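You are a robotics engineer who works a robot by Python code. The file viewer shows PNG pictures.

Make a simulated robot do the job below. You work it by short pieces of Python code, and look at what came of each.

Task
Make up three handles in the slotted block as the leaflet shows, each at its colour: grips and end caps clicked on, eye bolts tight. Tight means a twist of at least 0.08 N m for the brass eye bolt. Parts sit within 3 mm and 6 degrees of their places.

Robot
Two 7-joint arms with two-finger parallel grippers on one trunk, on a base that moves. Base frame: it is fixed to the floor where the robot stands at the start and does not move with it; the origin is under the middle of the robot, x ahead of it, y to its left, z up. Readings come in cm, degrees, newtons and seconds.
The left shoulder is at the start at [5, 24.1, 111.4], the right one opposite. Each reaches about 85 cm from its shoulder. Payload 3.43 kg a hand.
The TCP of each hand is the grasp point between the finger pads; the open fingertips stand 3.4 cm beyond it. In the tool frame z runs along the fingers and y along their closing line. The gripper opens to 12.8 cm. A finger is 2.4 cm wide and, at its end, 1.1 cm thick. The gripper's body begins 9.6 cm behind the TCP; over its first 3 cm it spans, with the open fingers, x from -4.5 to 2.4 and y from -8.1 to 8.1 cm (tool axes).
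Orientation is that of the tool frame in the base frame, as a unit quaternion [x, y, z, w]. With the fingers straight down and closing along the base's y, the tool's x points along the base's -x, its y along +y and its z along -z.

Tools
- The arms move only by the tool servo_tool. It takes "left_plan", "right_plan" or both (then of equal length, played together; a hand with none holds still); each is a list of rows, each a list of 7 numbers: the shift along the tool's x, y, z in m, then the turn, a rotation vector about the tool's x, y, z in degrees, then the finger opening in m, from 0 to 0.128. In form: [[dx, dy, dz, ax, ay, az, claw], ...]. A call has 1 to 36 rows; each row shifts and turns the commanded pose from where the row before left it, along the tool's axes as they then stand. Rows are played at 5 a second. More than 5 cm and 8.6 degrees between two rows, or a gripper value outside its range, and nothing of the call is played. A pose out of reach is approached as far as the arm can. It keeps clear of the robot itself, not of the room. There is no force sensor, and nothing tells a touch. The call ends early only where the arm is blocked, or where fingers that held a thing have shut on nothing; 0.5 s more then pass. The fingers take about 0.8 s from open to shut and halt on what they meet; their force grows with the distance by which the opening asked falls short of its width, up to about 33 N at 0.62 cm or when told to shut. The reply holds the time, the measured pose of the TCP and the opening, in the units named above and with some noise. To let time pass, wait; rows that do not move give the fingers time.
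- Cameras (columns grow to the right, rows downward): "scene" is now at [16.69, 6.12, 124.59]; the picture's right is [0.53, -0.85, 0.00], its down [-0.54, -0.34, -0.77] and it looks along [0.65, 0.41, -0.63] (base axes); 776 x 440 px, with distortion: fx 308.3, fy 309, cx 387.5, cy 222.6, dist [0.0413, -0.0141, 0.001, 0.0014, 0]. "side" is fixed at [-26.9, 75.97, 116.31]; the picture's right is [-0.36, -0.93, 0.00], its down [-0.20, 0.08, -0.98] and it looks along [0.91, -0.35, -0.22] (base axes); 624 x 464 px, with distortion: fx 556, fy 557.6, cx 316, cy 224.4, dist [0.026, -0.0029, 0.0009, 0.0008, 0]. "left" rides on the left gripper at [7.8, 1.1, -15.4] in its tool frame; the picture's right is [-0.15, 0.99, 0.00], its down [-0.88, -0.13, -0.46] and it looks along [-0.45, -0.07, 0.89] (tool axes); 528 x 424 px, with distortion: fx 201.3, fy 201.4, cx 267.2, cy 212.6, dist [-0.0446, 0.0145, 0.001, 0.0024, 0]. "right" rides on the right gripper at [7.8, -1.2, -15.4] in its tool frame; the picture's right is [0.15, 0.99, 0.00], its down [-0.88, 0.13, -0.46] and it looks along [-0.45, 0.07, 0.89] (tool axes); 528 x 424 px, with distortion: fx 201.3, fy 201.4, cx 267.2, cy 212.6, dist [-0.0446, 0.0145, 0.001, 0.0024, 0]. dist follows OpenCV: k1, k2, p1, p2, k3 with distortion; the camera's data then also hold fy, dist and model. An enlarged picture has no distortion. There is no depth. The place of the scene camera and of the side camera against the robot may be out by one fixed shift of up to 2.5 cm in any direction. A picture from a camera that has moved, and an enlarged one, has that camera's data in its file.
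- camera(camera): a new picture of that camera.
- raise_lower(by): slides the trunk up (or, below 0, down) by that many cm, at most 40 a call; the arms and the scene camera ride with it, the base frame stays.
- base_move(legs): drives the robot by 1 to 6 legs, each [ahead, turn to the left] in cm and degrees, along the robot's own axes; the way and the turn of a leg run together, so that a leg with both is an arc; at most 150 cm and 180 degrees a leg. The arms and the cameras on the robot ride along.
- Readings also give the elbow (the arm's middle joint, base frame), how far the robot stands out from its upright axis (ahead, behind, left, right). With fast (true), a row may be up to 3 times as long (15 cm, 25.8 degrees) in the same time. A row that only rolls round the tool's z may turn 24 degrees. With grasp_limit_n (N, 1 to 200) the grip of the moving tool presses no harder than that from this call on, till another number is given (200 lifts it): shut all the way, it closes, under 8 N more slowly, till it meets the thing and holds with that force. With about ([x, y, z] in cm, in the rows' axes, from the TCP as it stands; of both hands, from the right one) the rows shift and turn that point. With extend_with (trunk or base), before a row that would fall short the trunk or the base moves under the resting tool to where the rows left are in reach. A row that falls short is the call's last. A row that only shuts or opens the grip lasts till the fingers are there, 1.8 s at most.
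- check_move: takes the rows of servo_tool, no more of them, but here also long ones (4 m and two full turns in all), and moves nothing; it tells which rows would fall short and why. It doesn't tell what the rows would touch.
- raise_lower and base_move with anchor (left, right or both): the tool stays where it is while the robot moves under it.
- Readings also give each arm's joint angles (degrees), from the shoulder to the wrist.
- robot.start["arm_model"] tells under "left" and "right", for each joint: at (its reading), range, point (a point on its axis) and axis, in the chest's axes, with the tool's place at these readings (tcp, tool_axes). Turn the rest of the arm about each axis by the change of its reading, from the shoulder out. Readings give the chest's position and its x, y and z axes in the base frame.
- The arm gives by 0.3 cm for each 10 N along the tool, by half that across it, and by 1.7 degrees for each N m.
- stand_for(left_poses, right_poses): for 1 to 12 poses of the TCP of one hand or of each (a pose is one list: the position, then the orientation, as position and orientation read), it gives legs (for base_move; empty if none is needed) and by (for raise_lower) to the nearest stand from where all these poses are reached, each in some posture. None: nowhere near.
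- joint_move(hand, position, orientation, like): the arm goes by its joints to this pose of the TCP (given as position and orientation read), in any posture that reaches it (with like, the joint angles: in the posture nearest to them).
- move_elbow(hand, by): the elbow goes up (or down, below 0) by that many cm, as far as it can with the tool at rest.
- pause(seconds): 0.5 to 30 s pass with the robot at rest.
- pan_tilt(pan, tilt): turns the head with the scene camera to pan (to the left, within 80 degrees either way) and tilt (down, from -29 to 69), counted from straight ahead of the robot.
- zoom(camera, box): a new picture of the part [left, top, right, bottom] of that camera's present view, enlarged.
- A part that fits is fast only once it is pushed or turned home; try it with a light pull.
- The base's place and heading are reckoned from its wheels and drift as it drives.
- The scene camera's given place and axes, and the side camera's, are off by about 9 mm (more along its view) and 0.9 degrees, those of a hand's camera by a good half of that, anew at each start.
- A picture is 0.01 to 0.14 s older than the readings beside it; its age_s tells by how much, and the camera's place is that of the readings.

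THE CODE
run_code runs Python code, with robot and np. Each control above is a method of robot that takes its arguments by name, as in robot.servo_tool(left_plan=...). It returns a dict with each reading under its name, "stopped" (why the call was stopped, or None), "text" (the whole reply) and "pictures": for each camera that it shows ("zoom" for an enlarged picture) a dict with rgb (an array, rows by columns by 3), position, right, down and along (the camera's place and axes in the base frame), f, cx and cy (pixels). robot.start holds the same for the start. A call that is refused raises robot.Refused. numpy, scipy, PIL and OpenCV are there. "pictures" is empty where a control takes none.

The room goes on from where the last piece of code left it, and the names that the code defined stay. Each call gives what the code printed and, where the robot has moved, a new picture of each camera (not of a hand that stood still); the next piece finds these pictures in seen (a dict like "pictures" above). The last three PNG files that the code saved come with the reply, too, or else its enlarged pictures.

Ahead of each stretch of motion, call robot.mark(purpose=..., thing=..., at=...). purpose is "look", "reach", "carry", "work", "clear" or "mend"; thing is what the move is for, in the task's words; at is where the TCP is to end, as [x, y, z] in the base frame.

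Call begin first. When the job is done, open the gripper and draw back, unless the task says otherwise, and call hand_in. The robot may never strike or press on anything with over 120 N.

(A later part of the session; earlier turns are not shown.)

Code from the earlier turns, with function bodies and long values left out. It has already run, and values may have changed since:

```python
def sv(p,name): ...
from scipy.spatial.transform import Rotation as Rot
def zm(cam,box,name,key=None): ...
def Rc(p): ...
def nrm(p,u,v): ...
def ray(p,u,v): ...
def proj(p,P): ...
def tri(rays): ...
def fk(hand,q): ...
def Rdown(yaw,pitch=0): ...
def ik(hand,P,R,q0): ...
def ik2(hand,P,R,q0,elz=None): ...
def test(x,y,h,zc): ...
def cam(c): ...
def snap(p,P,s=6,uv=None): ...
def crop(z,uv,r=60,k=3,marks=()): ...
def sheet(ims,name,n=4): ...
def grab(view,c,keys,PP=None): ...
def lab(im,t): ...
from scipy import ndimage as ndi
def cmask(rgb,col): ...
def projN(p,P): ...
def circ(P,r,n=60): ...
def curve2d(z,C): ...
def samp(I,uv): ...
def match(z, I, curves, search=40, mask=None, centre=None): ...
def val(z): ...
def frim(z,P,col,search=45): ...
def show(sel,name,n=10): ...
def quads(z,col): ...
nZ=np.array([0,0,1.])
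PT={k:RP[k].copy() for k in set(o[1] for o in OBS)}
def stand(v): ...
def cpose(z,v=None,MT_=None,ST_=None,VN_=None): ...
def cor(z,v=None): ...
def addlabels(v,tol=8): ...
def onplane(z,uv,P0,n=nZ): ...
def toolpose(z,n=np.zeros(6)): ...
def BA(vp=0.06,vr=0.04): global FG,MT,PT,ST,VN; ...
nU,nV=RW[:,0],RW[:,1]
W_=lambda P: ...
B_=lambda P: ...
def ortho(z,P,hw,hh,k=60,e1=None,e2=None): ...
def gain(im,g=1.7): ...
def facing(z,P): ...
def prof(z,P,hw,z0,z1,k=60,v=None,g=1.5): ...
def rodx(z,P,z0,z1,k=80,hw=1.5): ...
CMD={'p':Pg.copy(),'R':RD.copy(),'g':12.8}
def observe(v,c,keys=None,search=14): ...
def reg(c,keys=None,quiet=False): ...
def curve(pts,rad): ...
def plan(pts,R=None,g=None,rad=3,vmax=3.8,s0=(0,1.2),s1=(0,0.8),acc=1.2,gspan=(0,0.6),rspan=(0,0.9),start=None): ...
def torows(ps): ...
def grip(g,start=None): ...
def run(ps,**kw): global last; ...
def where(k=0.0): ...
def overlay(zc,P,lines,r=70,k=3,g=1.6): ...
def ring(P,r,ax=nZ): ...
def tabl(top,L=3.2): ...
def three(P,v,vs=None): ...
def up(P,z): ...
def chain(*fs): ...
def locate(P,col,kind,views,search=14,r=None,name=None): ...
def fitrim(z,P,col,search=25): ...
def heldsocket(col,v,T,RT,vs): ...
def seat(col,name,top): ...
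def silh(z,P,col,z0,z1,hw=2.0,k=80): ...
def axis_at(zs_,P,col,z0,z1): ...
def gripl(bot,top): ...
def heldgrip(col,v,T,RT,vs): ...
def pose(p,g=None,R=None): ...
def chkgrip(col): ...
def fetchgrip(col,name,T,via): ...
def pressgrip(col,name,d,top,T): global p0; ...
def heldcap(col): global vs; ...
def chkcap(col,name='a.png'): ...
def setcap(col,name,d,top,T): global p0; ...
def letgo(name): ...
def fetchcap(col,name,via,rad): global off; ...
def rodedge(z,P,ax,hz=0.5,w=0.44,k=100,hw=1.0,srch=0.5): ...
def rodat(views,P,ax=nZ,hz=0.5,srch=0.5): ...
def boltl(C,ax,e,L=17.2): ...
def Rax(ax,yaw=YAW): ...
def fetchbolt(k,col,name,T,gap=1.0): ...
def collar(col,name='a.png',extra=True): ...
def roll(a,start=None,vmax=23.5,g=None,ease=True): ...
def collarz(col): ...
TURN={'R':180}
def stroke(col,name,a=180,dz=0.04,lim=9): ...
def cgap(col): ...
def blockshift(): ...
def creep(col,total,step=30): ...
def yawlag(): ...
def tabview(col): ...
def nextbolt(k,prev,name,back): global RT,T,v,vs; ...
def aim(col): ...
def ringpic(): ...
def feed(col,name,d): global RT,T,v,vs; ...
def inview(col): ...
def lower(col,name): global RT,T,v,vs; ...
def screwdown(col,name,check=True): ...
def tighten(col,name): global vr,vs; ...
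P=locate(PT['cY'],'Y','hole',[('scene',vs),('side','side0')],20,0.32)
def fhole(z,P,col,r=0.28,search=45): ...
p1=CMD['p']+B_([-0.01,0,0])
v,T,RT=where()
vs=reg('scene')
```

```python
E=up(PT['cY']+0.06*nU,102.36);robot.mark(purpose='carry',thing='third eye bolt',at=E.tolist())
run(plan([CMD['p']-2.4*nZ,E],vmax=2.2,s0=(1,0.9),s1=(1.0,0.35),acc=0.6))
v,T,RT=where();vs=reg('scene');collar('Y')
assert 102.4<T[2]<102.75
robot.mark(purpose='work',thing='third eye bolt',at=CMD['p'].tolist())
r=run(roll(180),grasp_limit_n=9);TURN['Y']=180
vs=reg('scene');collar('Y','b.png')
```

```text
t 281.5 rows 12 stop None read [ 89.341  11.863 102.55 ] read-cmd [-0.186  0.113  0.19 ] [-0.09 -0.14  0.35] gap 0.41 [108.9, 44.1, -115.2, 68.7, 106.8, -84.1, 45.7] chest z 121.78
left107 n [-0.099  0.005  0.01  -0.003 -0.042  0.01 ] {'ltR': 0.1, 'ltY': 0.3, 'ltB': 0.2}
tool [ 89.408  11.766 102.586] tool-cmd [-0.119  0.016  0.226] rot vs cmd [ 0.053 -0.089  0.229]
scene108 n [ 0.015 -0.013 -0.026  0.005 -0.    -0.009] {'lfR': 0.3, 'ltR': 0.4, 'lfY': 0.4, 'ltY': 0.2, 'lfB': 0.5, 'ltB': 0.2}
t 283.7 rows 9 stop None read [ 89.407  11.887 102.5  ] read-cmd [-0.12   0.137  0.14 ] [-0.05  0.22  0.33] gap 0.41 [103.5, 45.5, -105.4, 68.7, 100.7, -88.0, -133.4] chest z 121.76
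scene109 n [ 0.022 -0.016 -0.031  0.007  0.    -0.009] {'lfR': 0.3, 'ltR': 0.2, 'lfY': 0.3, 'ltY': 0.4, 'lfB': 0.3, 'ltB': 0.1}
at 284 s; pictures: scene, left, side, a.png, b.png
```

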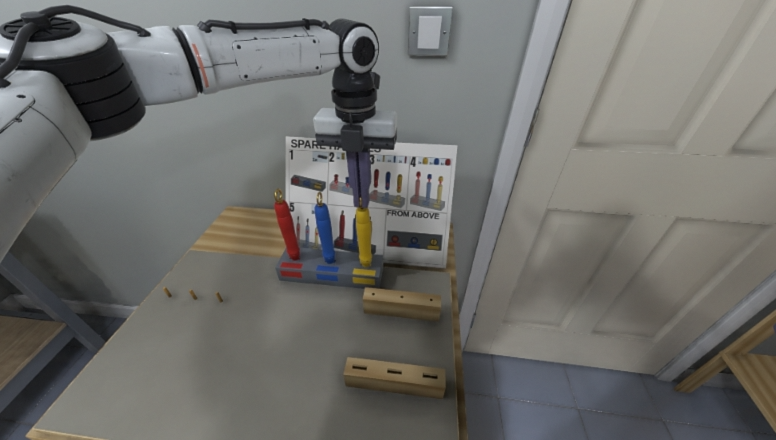

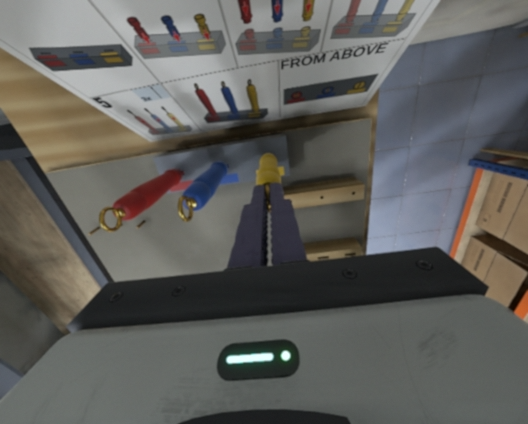

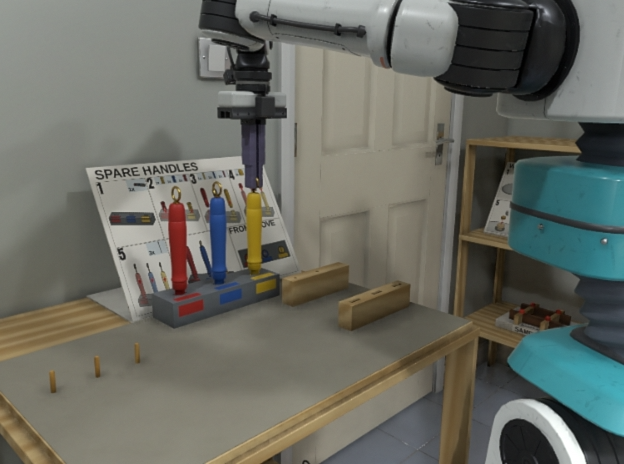

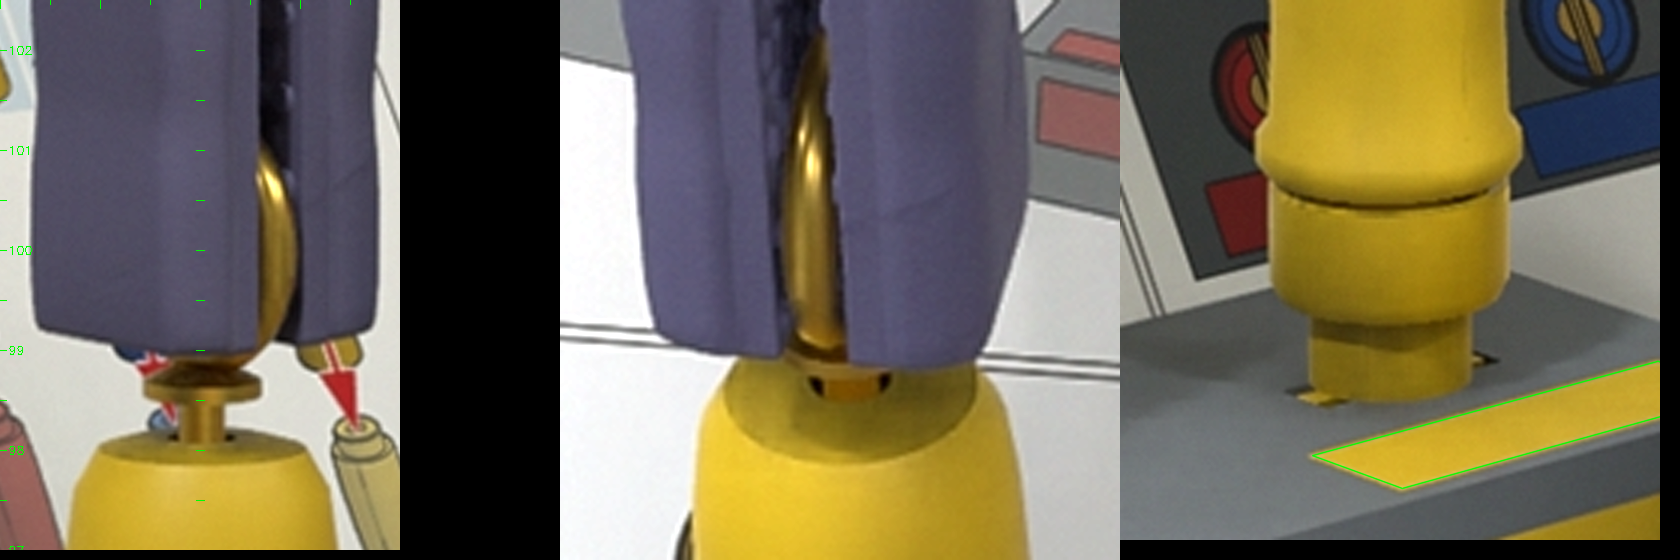

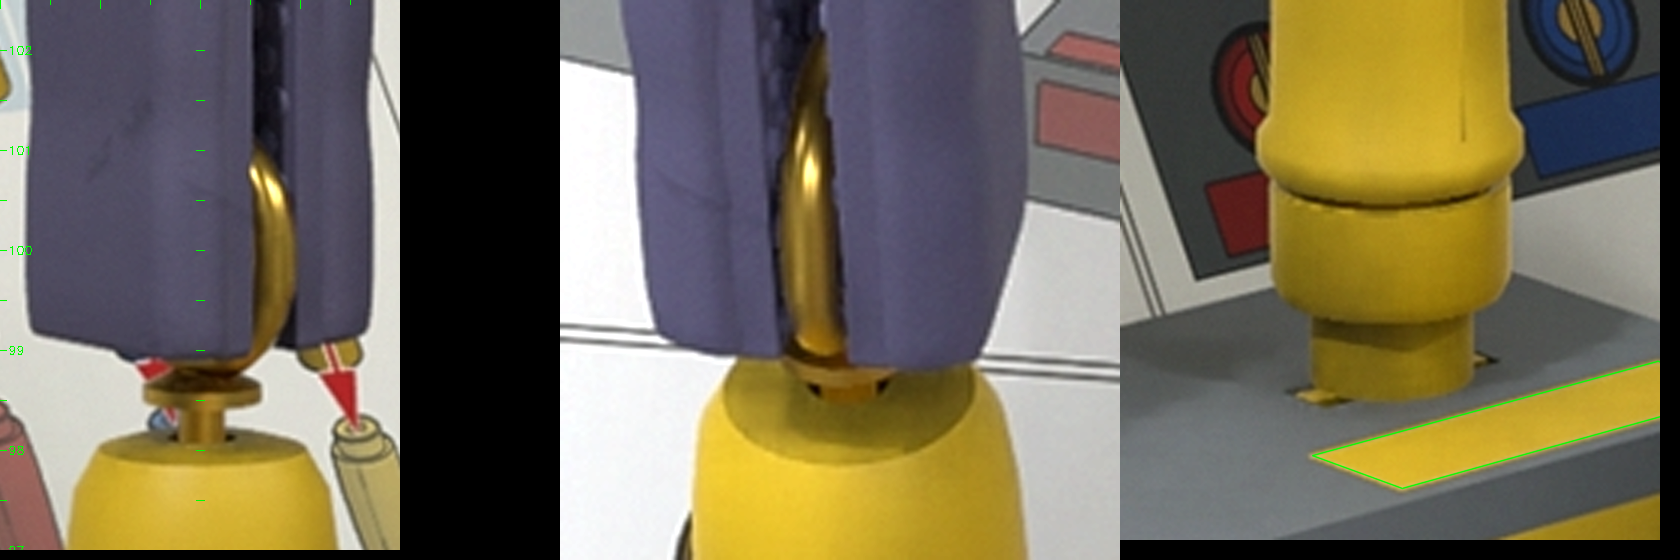

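```python
ims=[]
for i in range(6):
    r=stroke('Y','third eye bolt');ims.append(gain(collarz('Y'),1.5))
    if r['left_finger_gap']>0.5: break
print(TURN);sheet(ims,'b.png',3);vs=reg('scene');collar('Y')
```

```text
t 291.2 rows 20 stop None read [ 89.465  11.916 102.34 ] read-cmd [-0.063  0.166  0.02 ] [0.11 0.02 0.33] gap 0.41 [102.6, 45.5, -104.2, 68.5, 100.0, -88.5, -133.4] chest z 121.76
t 298.6 rows 20 stop None read [ 89.429  11.91  102.3  ] read-cmd [-0.099  0.16   0.02 ] [0.   0.   0.33] gap 0.41 [102.8, 45.5, -104.6, 68.7, 100.2, -88.3, -133.3] chest z 121.81
t 306.3 rows 20 stop None read [ 89.29   11.919 102.31 ] read-cmd [-0.238  0.169  0.07 ] [0.   0.   0.46] gap 0.41 [103.1, 45.5, -105.3, 68.5, 100.7, -88.0, -133.7] chest z 121.82
t 314.2 rows 20 stop None read [ 89.246  11.895 102.26 ] read-cmd [-0.282  0.146  0.06 ] [-0.02  0.11  0.57] gap 0.41 [102.7, 45.6, -104.7, 68.9, 100.1, -88.1, -133.4] chest z 121.83
t 321.7 rows 20 stop None read [ 89.371  11.904 102.23 ] read-cmd [-0.156  0.154  0.07 ] [-0.02  0.11  0.33] gap 0.41 [103.0, 45.5, -105.0, 68.7, 100.4, -88.1, -133.4] chest z 121.76
t 329.3 rows 20 stop None read [ 89.356  11.823 102.1  ] read-cmd [-0.172  0.073 -0.02 ] [0.04 0.36 0.33] gap 0.41 [102.5, 45.9, -104.3, 69.5, 99.7, -87.9, -132.9] chest z 121.82
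{'R': 1450, 'B': 1450, 'Y': 1260}
scene110 n [ 0.024 -0.018 -0.04   0.007  0.002 -0.007] {'lfR': 0.2, 'ltR': 0.2, 'lfY': 0.4, 'ltY': 0.4, 'lfB': 0.5, 'ltB': 0.2}
at 329 s; pictures: scene, left, side, b.png, a.png
```

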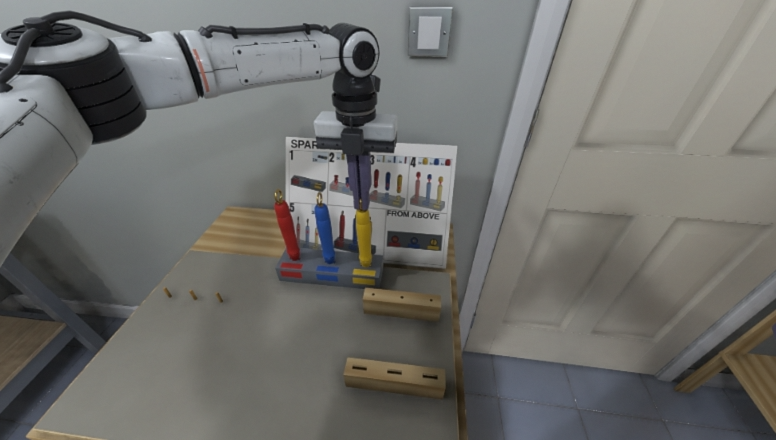

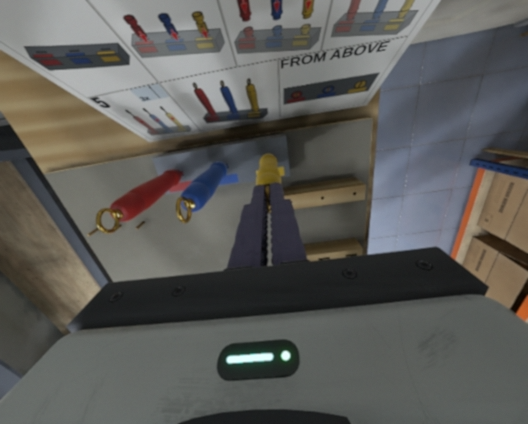

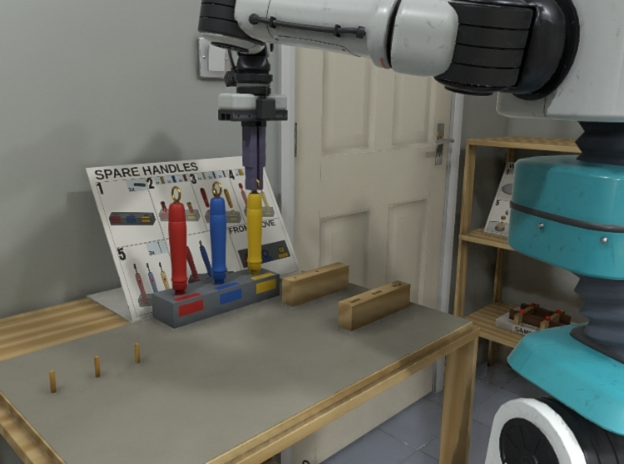

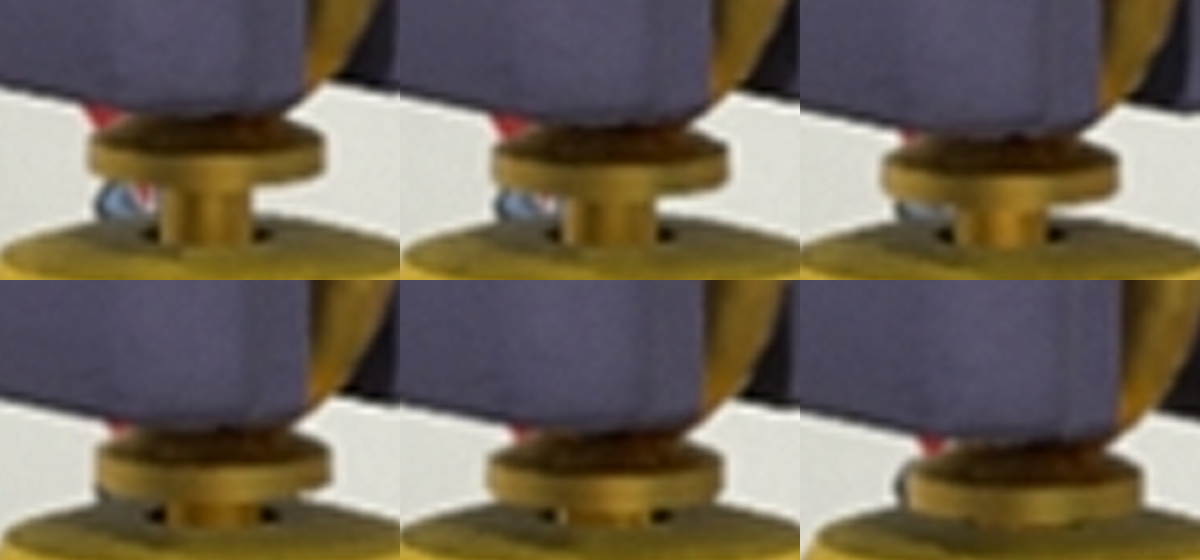

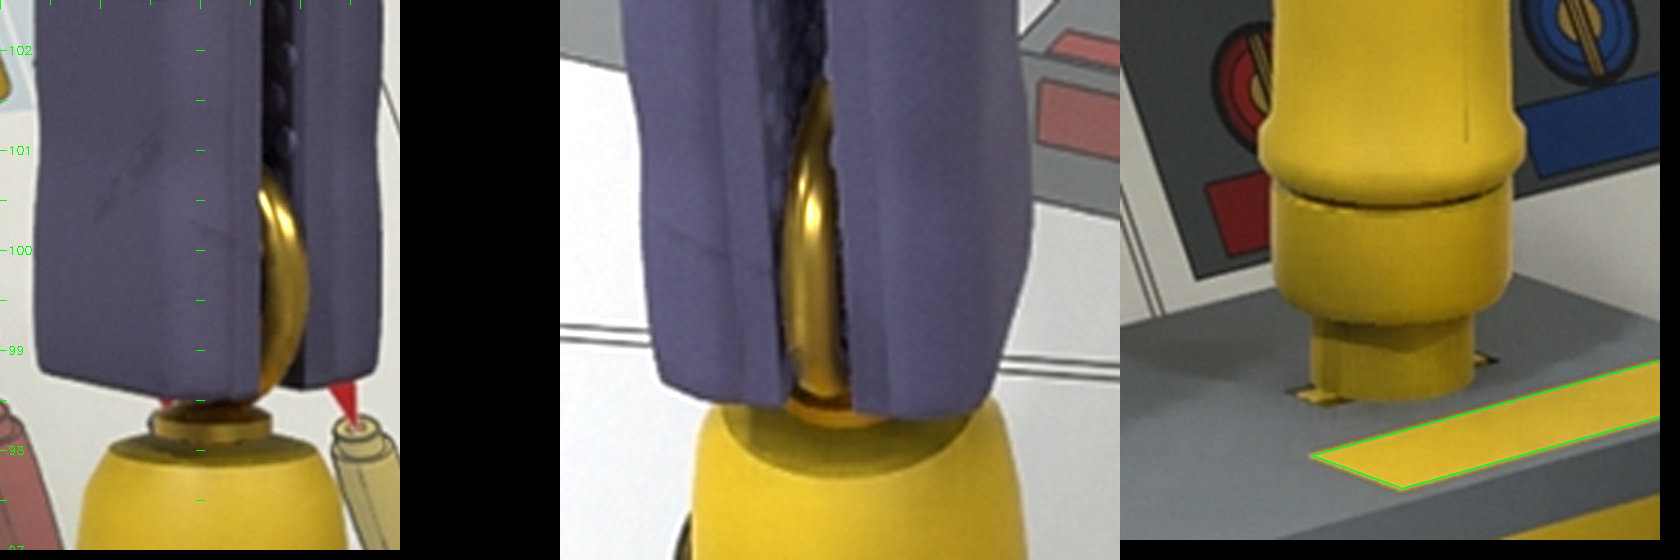

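```python
y0=yawlag()
robot.mark(purpose='work',thing='third eye bolt',at=CMD['p'].tolist())
def fwd(s):
    q={'p':s['p']+0.1*nU,'R':s['R']@Rot.from_euler('z',8,degrees=True).as_matrix(),'g':0};a=roll(160,q,ease=False);return [q]+a+roll(13,a[-1])
r=run(chain(lambda s:grip(3.8,s),lambda s:roll(-180,s),lambda s:grip(0,s),fwd),grasp_limit_n=12);TURN['Y']+=181
print('no-load lag',y0,yawlag())
if r['left_finger_gap']<0.5: creep('Y',27,9)
print(TURN,'lag',yawlag(),blockshift());vs=reg('scene');vr=reg('right');collar('Y');sheet(tabview('Y'),'b.png',3)
```

```text
t 336.7 rows 20 stop None read [ 89.52   11.869 102.2  ] read-cmd [-0.108  0.119  0.08 ] [-0.09 -0.14  0.16] gap 0.41 [102.3, 45.5, -104.2, 68.3, 100.1, -88.3, -134.5] chest z 121.74
no-load lag 0.43 0.18
t 337.7 rows 1 stop None read [ 89.546  11.878 102.2  ] read-cmd [-0.081  0.128  0.08 ] [-0.11 -0.01 -0.12] gap 0.57 [102.7, 45.4, -105.1, 68.2, 100.5, -87.8, -143.2] chest z 121.87
1450 block [ 0.007  0.001 -0.001  0.021]
{'R': 1450, 'B': 1450, 'Y': 1450} lag -0.25 [ 0.011 -0.001 -0.002  0.02 ]
scene111 n [ 0.015 -0.015 -0.035  0.007 -0.002 -0.009] {'lfR': 0.1, 'ltR': 0.1, 'lfY': 0.4, 'ltY': 0.3, 'lfB': 0.5, 'ltB': 0.2}
right112 n [ 0.03  -0.057 -0.025  0.032  0.028 -0.045] {'ltR': 0.4, 'lfR': 0.3, 'ltB': 0.1, 'lfB': 0.2}
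at 338 s; pictures: scene, left, side, a.png, b.png
```

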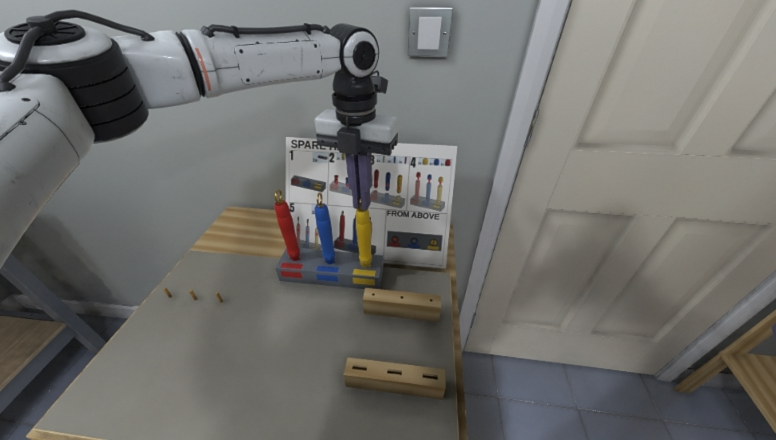

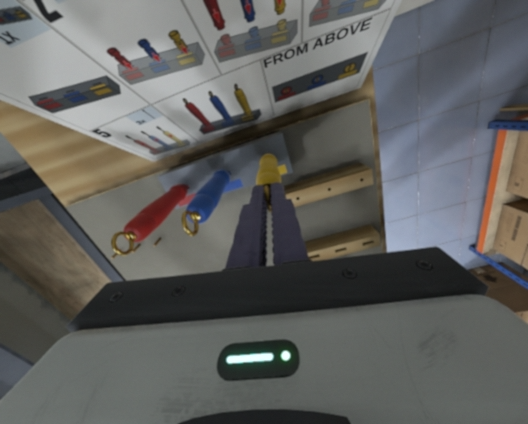

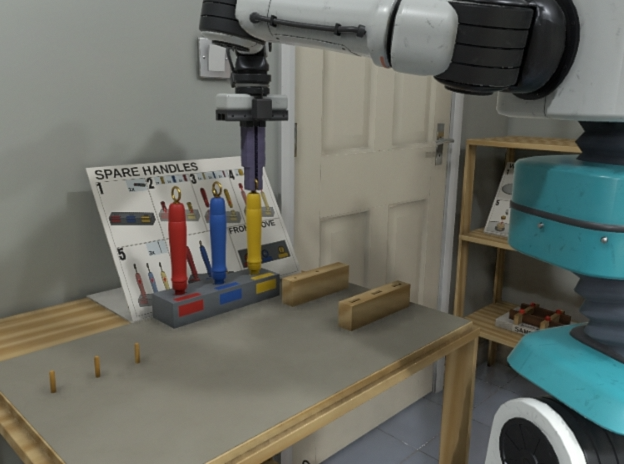

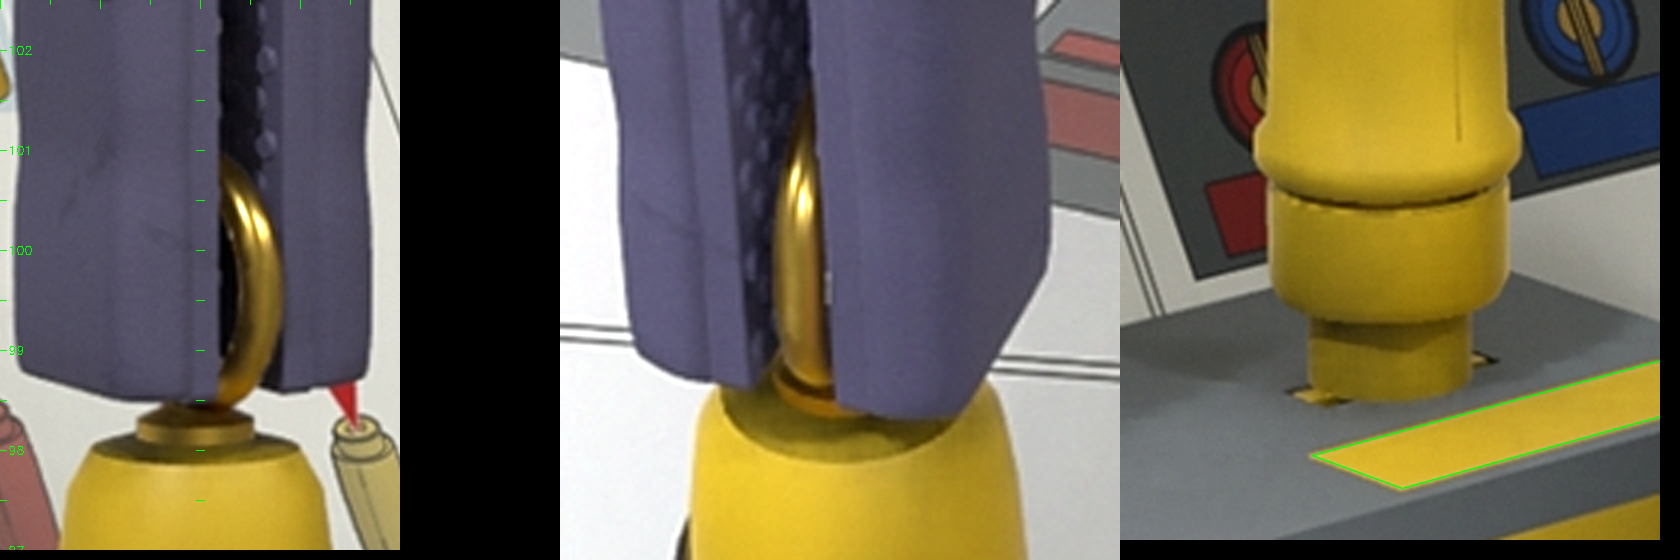

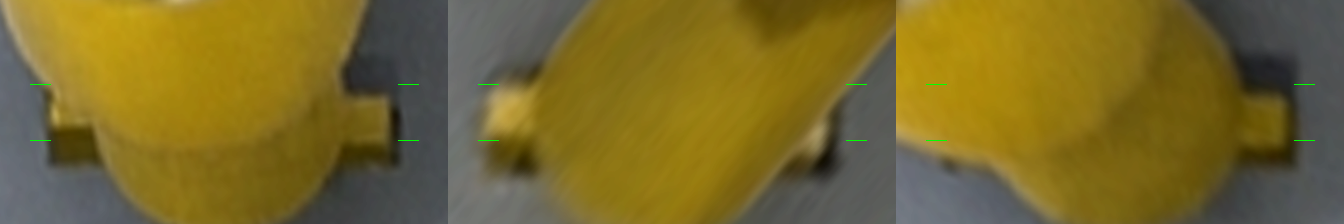

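```python
E=B_([76,16,113])
robot.mark(purpose='clear',thing='third eye bolt',at=E.tolist())
run(chain(lambda s:roll(-10,s,vmax=6,ease=False),lambda s:grip(3.8,s),lambda s:plan([up(s['p'],109),E],g=12.8,rad=3.5,gspan=(0.2,0.9),start=s)),grasp_limit_n=200)
vs=reg('scene');vr=reg('right');ims=[]
for c in 'RBY':
    C=up(PT['slot'+c],99.75)
    for cc,vv in [('scene',vs),('side','side0')]:
        z=cor(snap(cor(cam(cc),vv),C-2*nZ),vv);ims.append(overlay(z,C-2*nZ,boltl(C,nZ,nU,6)[:3],r=125,k=2,g=1.4))
    zz=[cor(snap(cor(cam(cc),vv),up(C,88),5),vv) for cc,vv in [('scene',vs),('side','side0')]]
    for a,b in [(83.3,83.7),(87,88)]:
        Q,w=axis_at(zz,C,c,a,b);print(c,a,W_(Q-PT['slot'+c])[:2],w)
sheet(ims[::2]+ims[1::2],'a.png',3)
sheet(tabview('R')+tabview('B')+tabview('Y'),'b.png',3)
zm('side',[120,175,330,335],'c.png');print(blockshift())
```

```text
t 340.8 rows 11 stop None read [ 75.925  16.173 113.07 ] read-cmd [-0.075  0.173  0.07 ] [0.09 0.14 0.35] gap 12.77 [120.7, 63.5, -101.2, 103.2, 106.8, -102.9, -115.1] chest z 121.9
scene113 n [ 0.019 -0.016 -0.043  0.005 -0.003 -0.005] {'lfR': 0.4, 'ltR': 0.3, 'lfY': 0.4, 'ltY': 0.3, 'lfB': 0.5, 'ltB': 0.1}
right114 n [ 0.043 -0.062 -0.023  0.032  0.026 -0.049] {'ltR': 0.4, 'lfR': 0.2, 'ltB': 0.1, 'lfB': 0.4}
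R 83.3 [ 0.026 -0.026] [2.56, 2.62]
R 87 [ 0.005 -0.019] [2.6, 2.64]
B 83.3 [0.001 0.045] [2.57, 2.59]
B 87 [0.009 0.038] [2.65, 2.64]
Y 83.3 [0.36  0.131] [2.75, 3.14]
Y 87 [0.011 0.048] [2.67, 2.63]
[ 0.008  0.    -0.009  0.024]
at 341 s; pictures: scene, left, side, a.png, b.png, c.png
```

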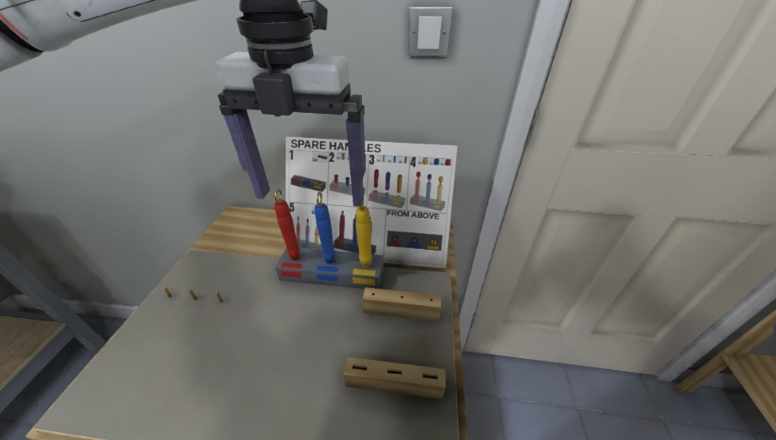

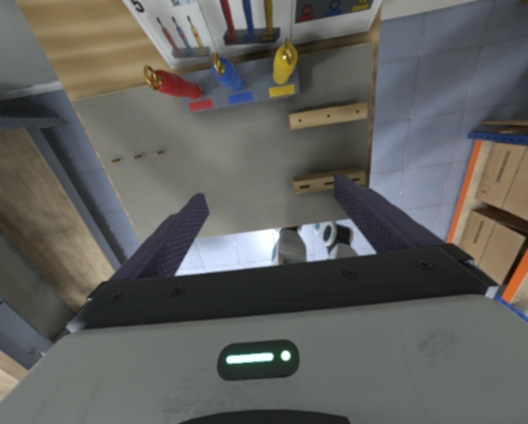

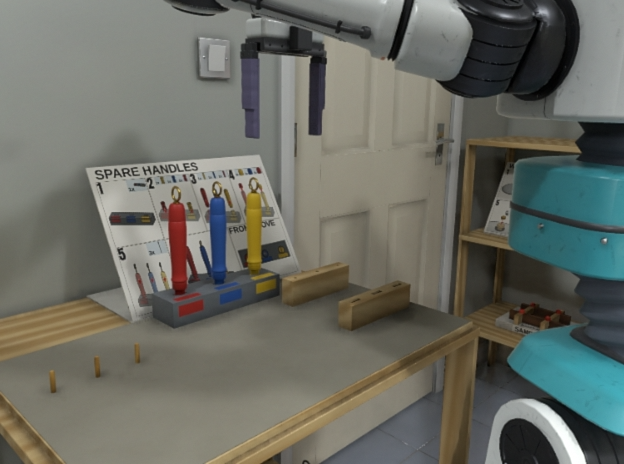

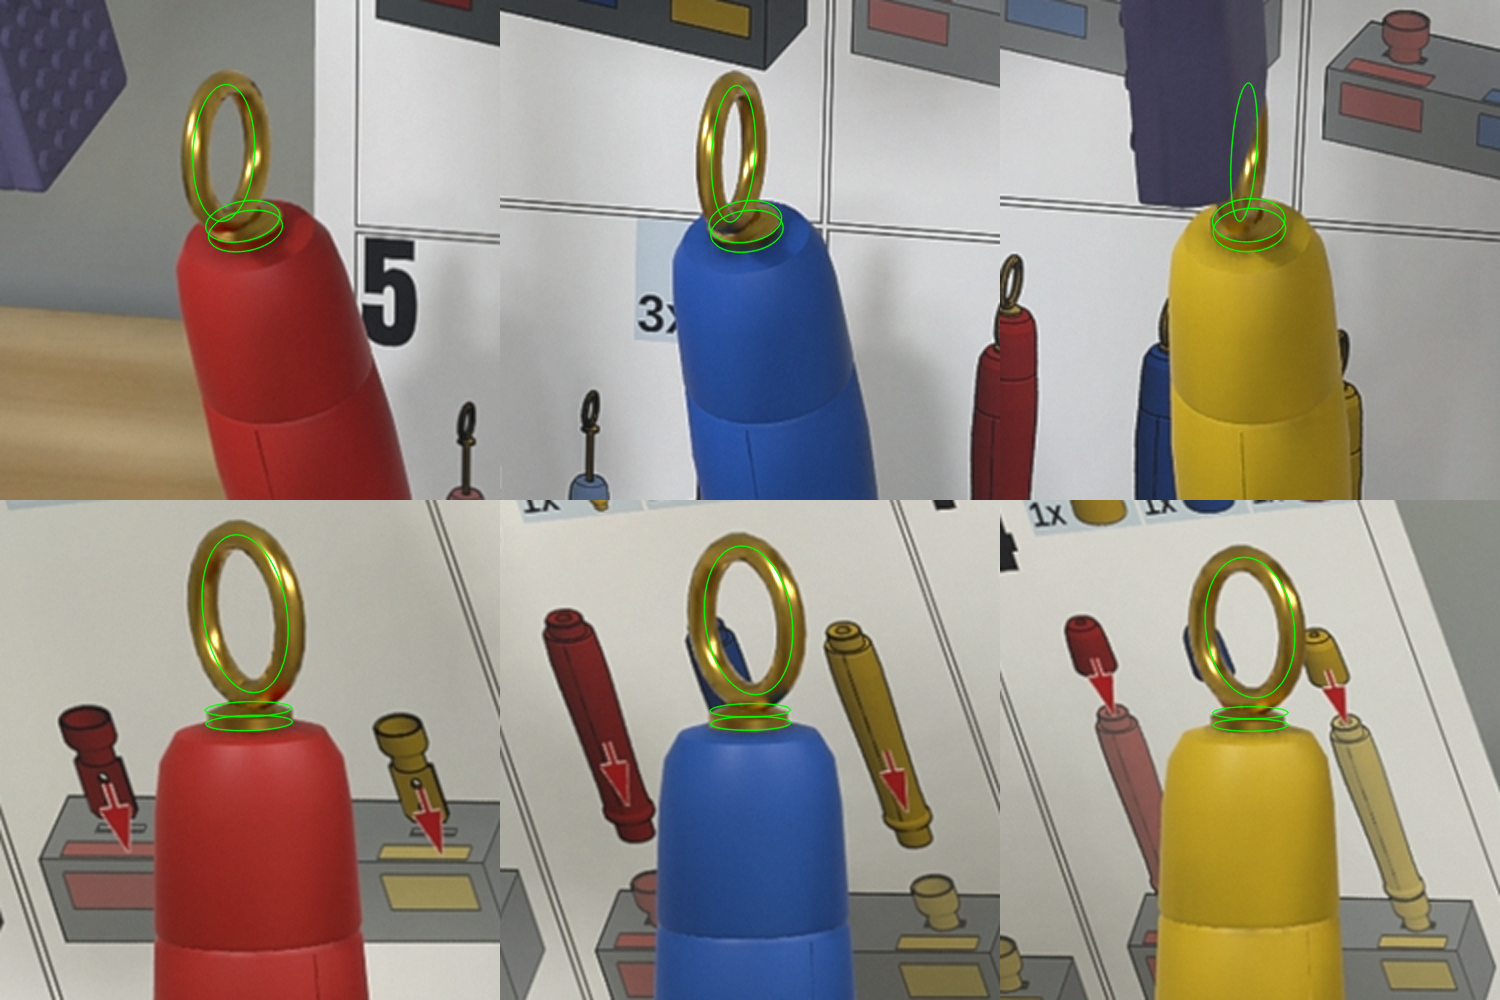

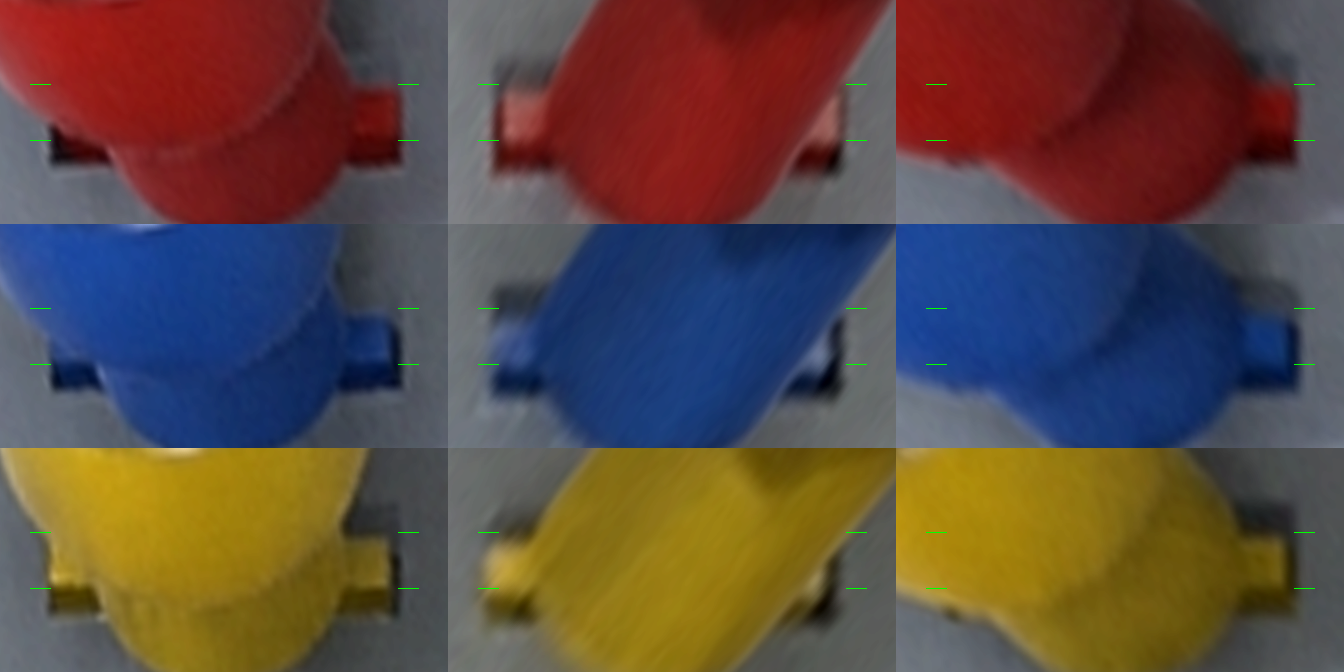

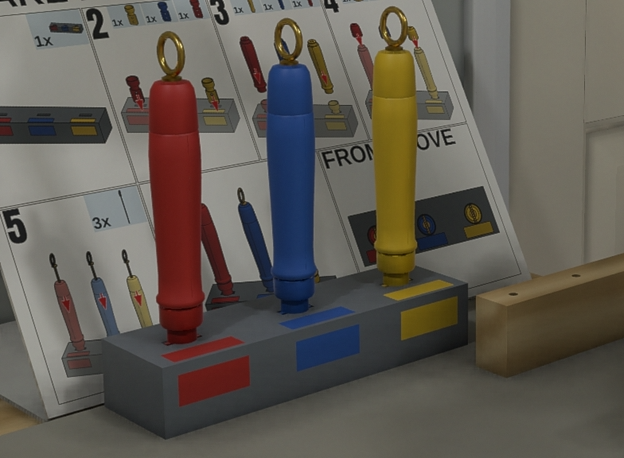

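Request:
hand_in()

```text
Handed in.
```

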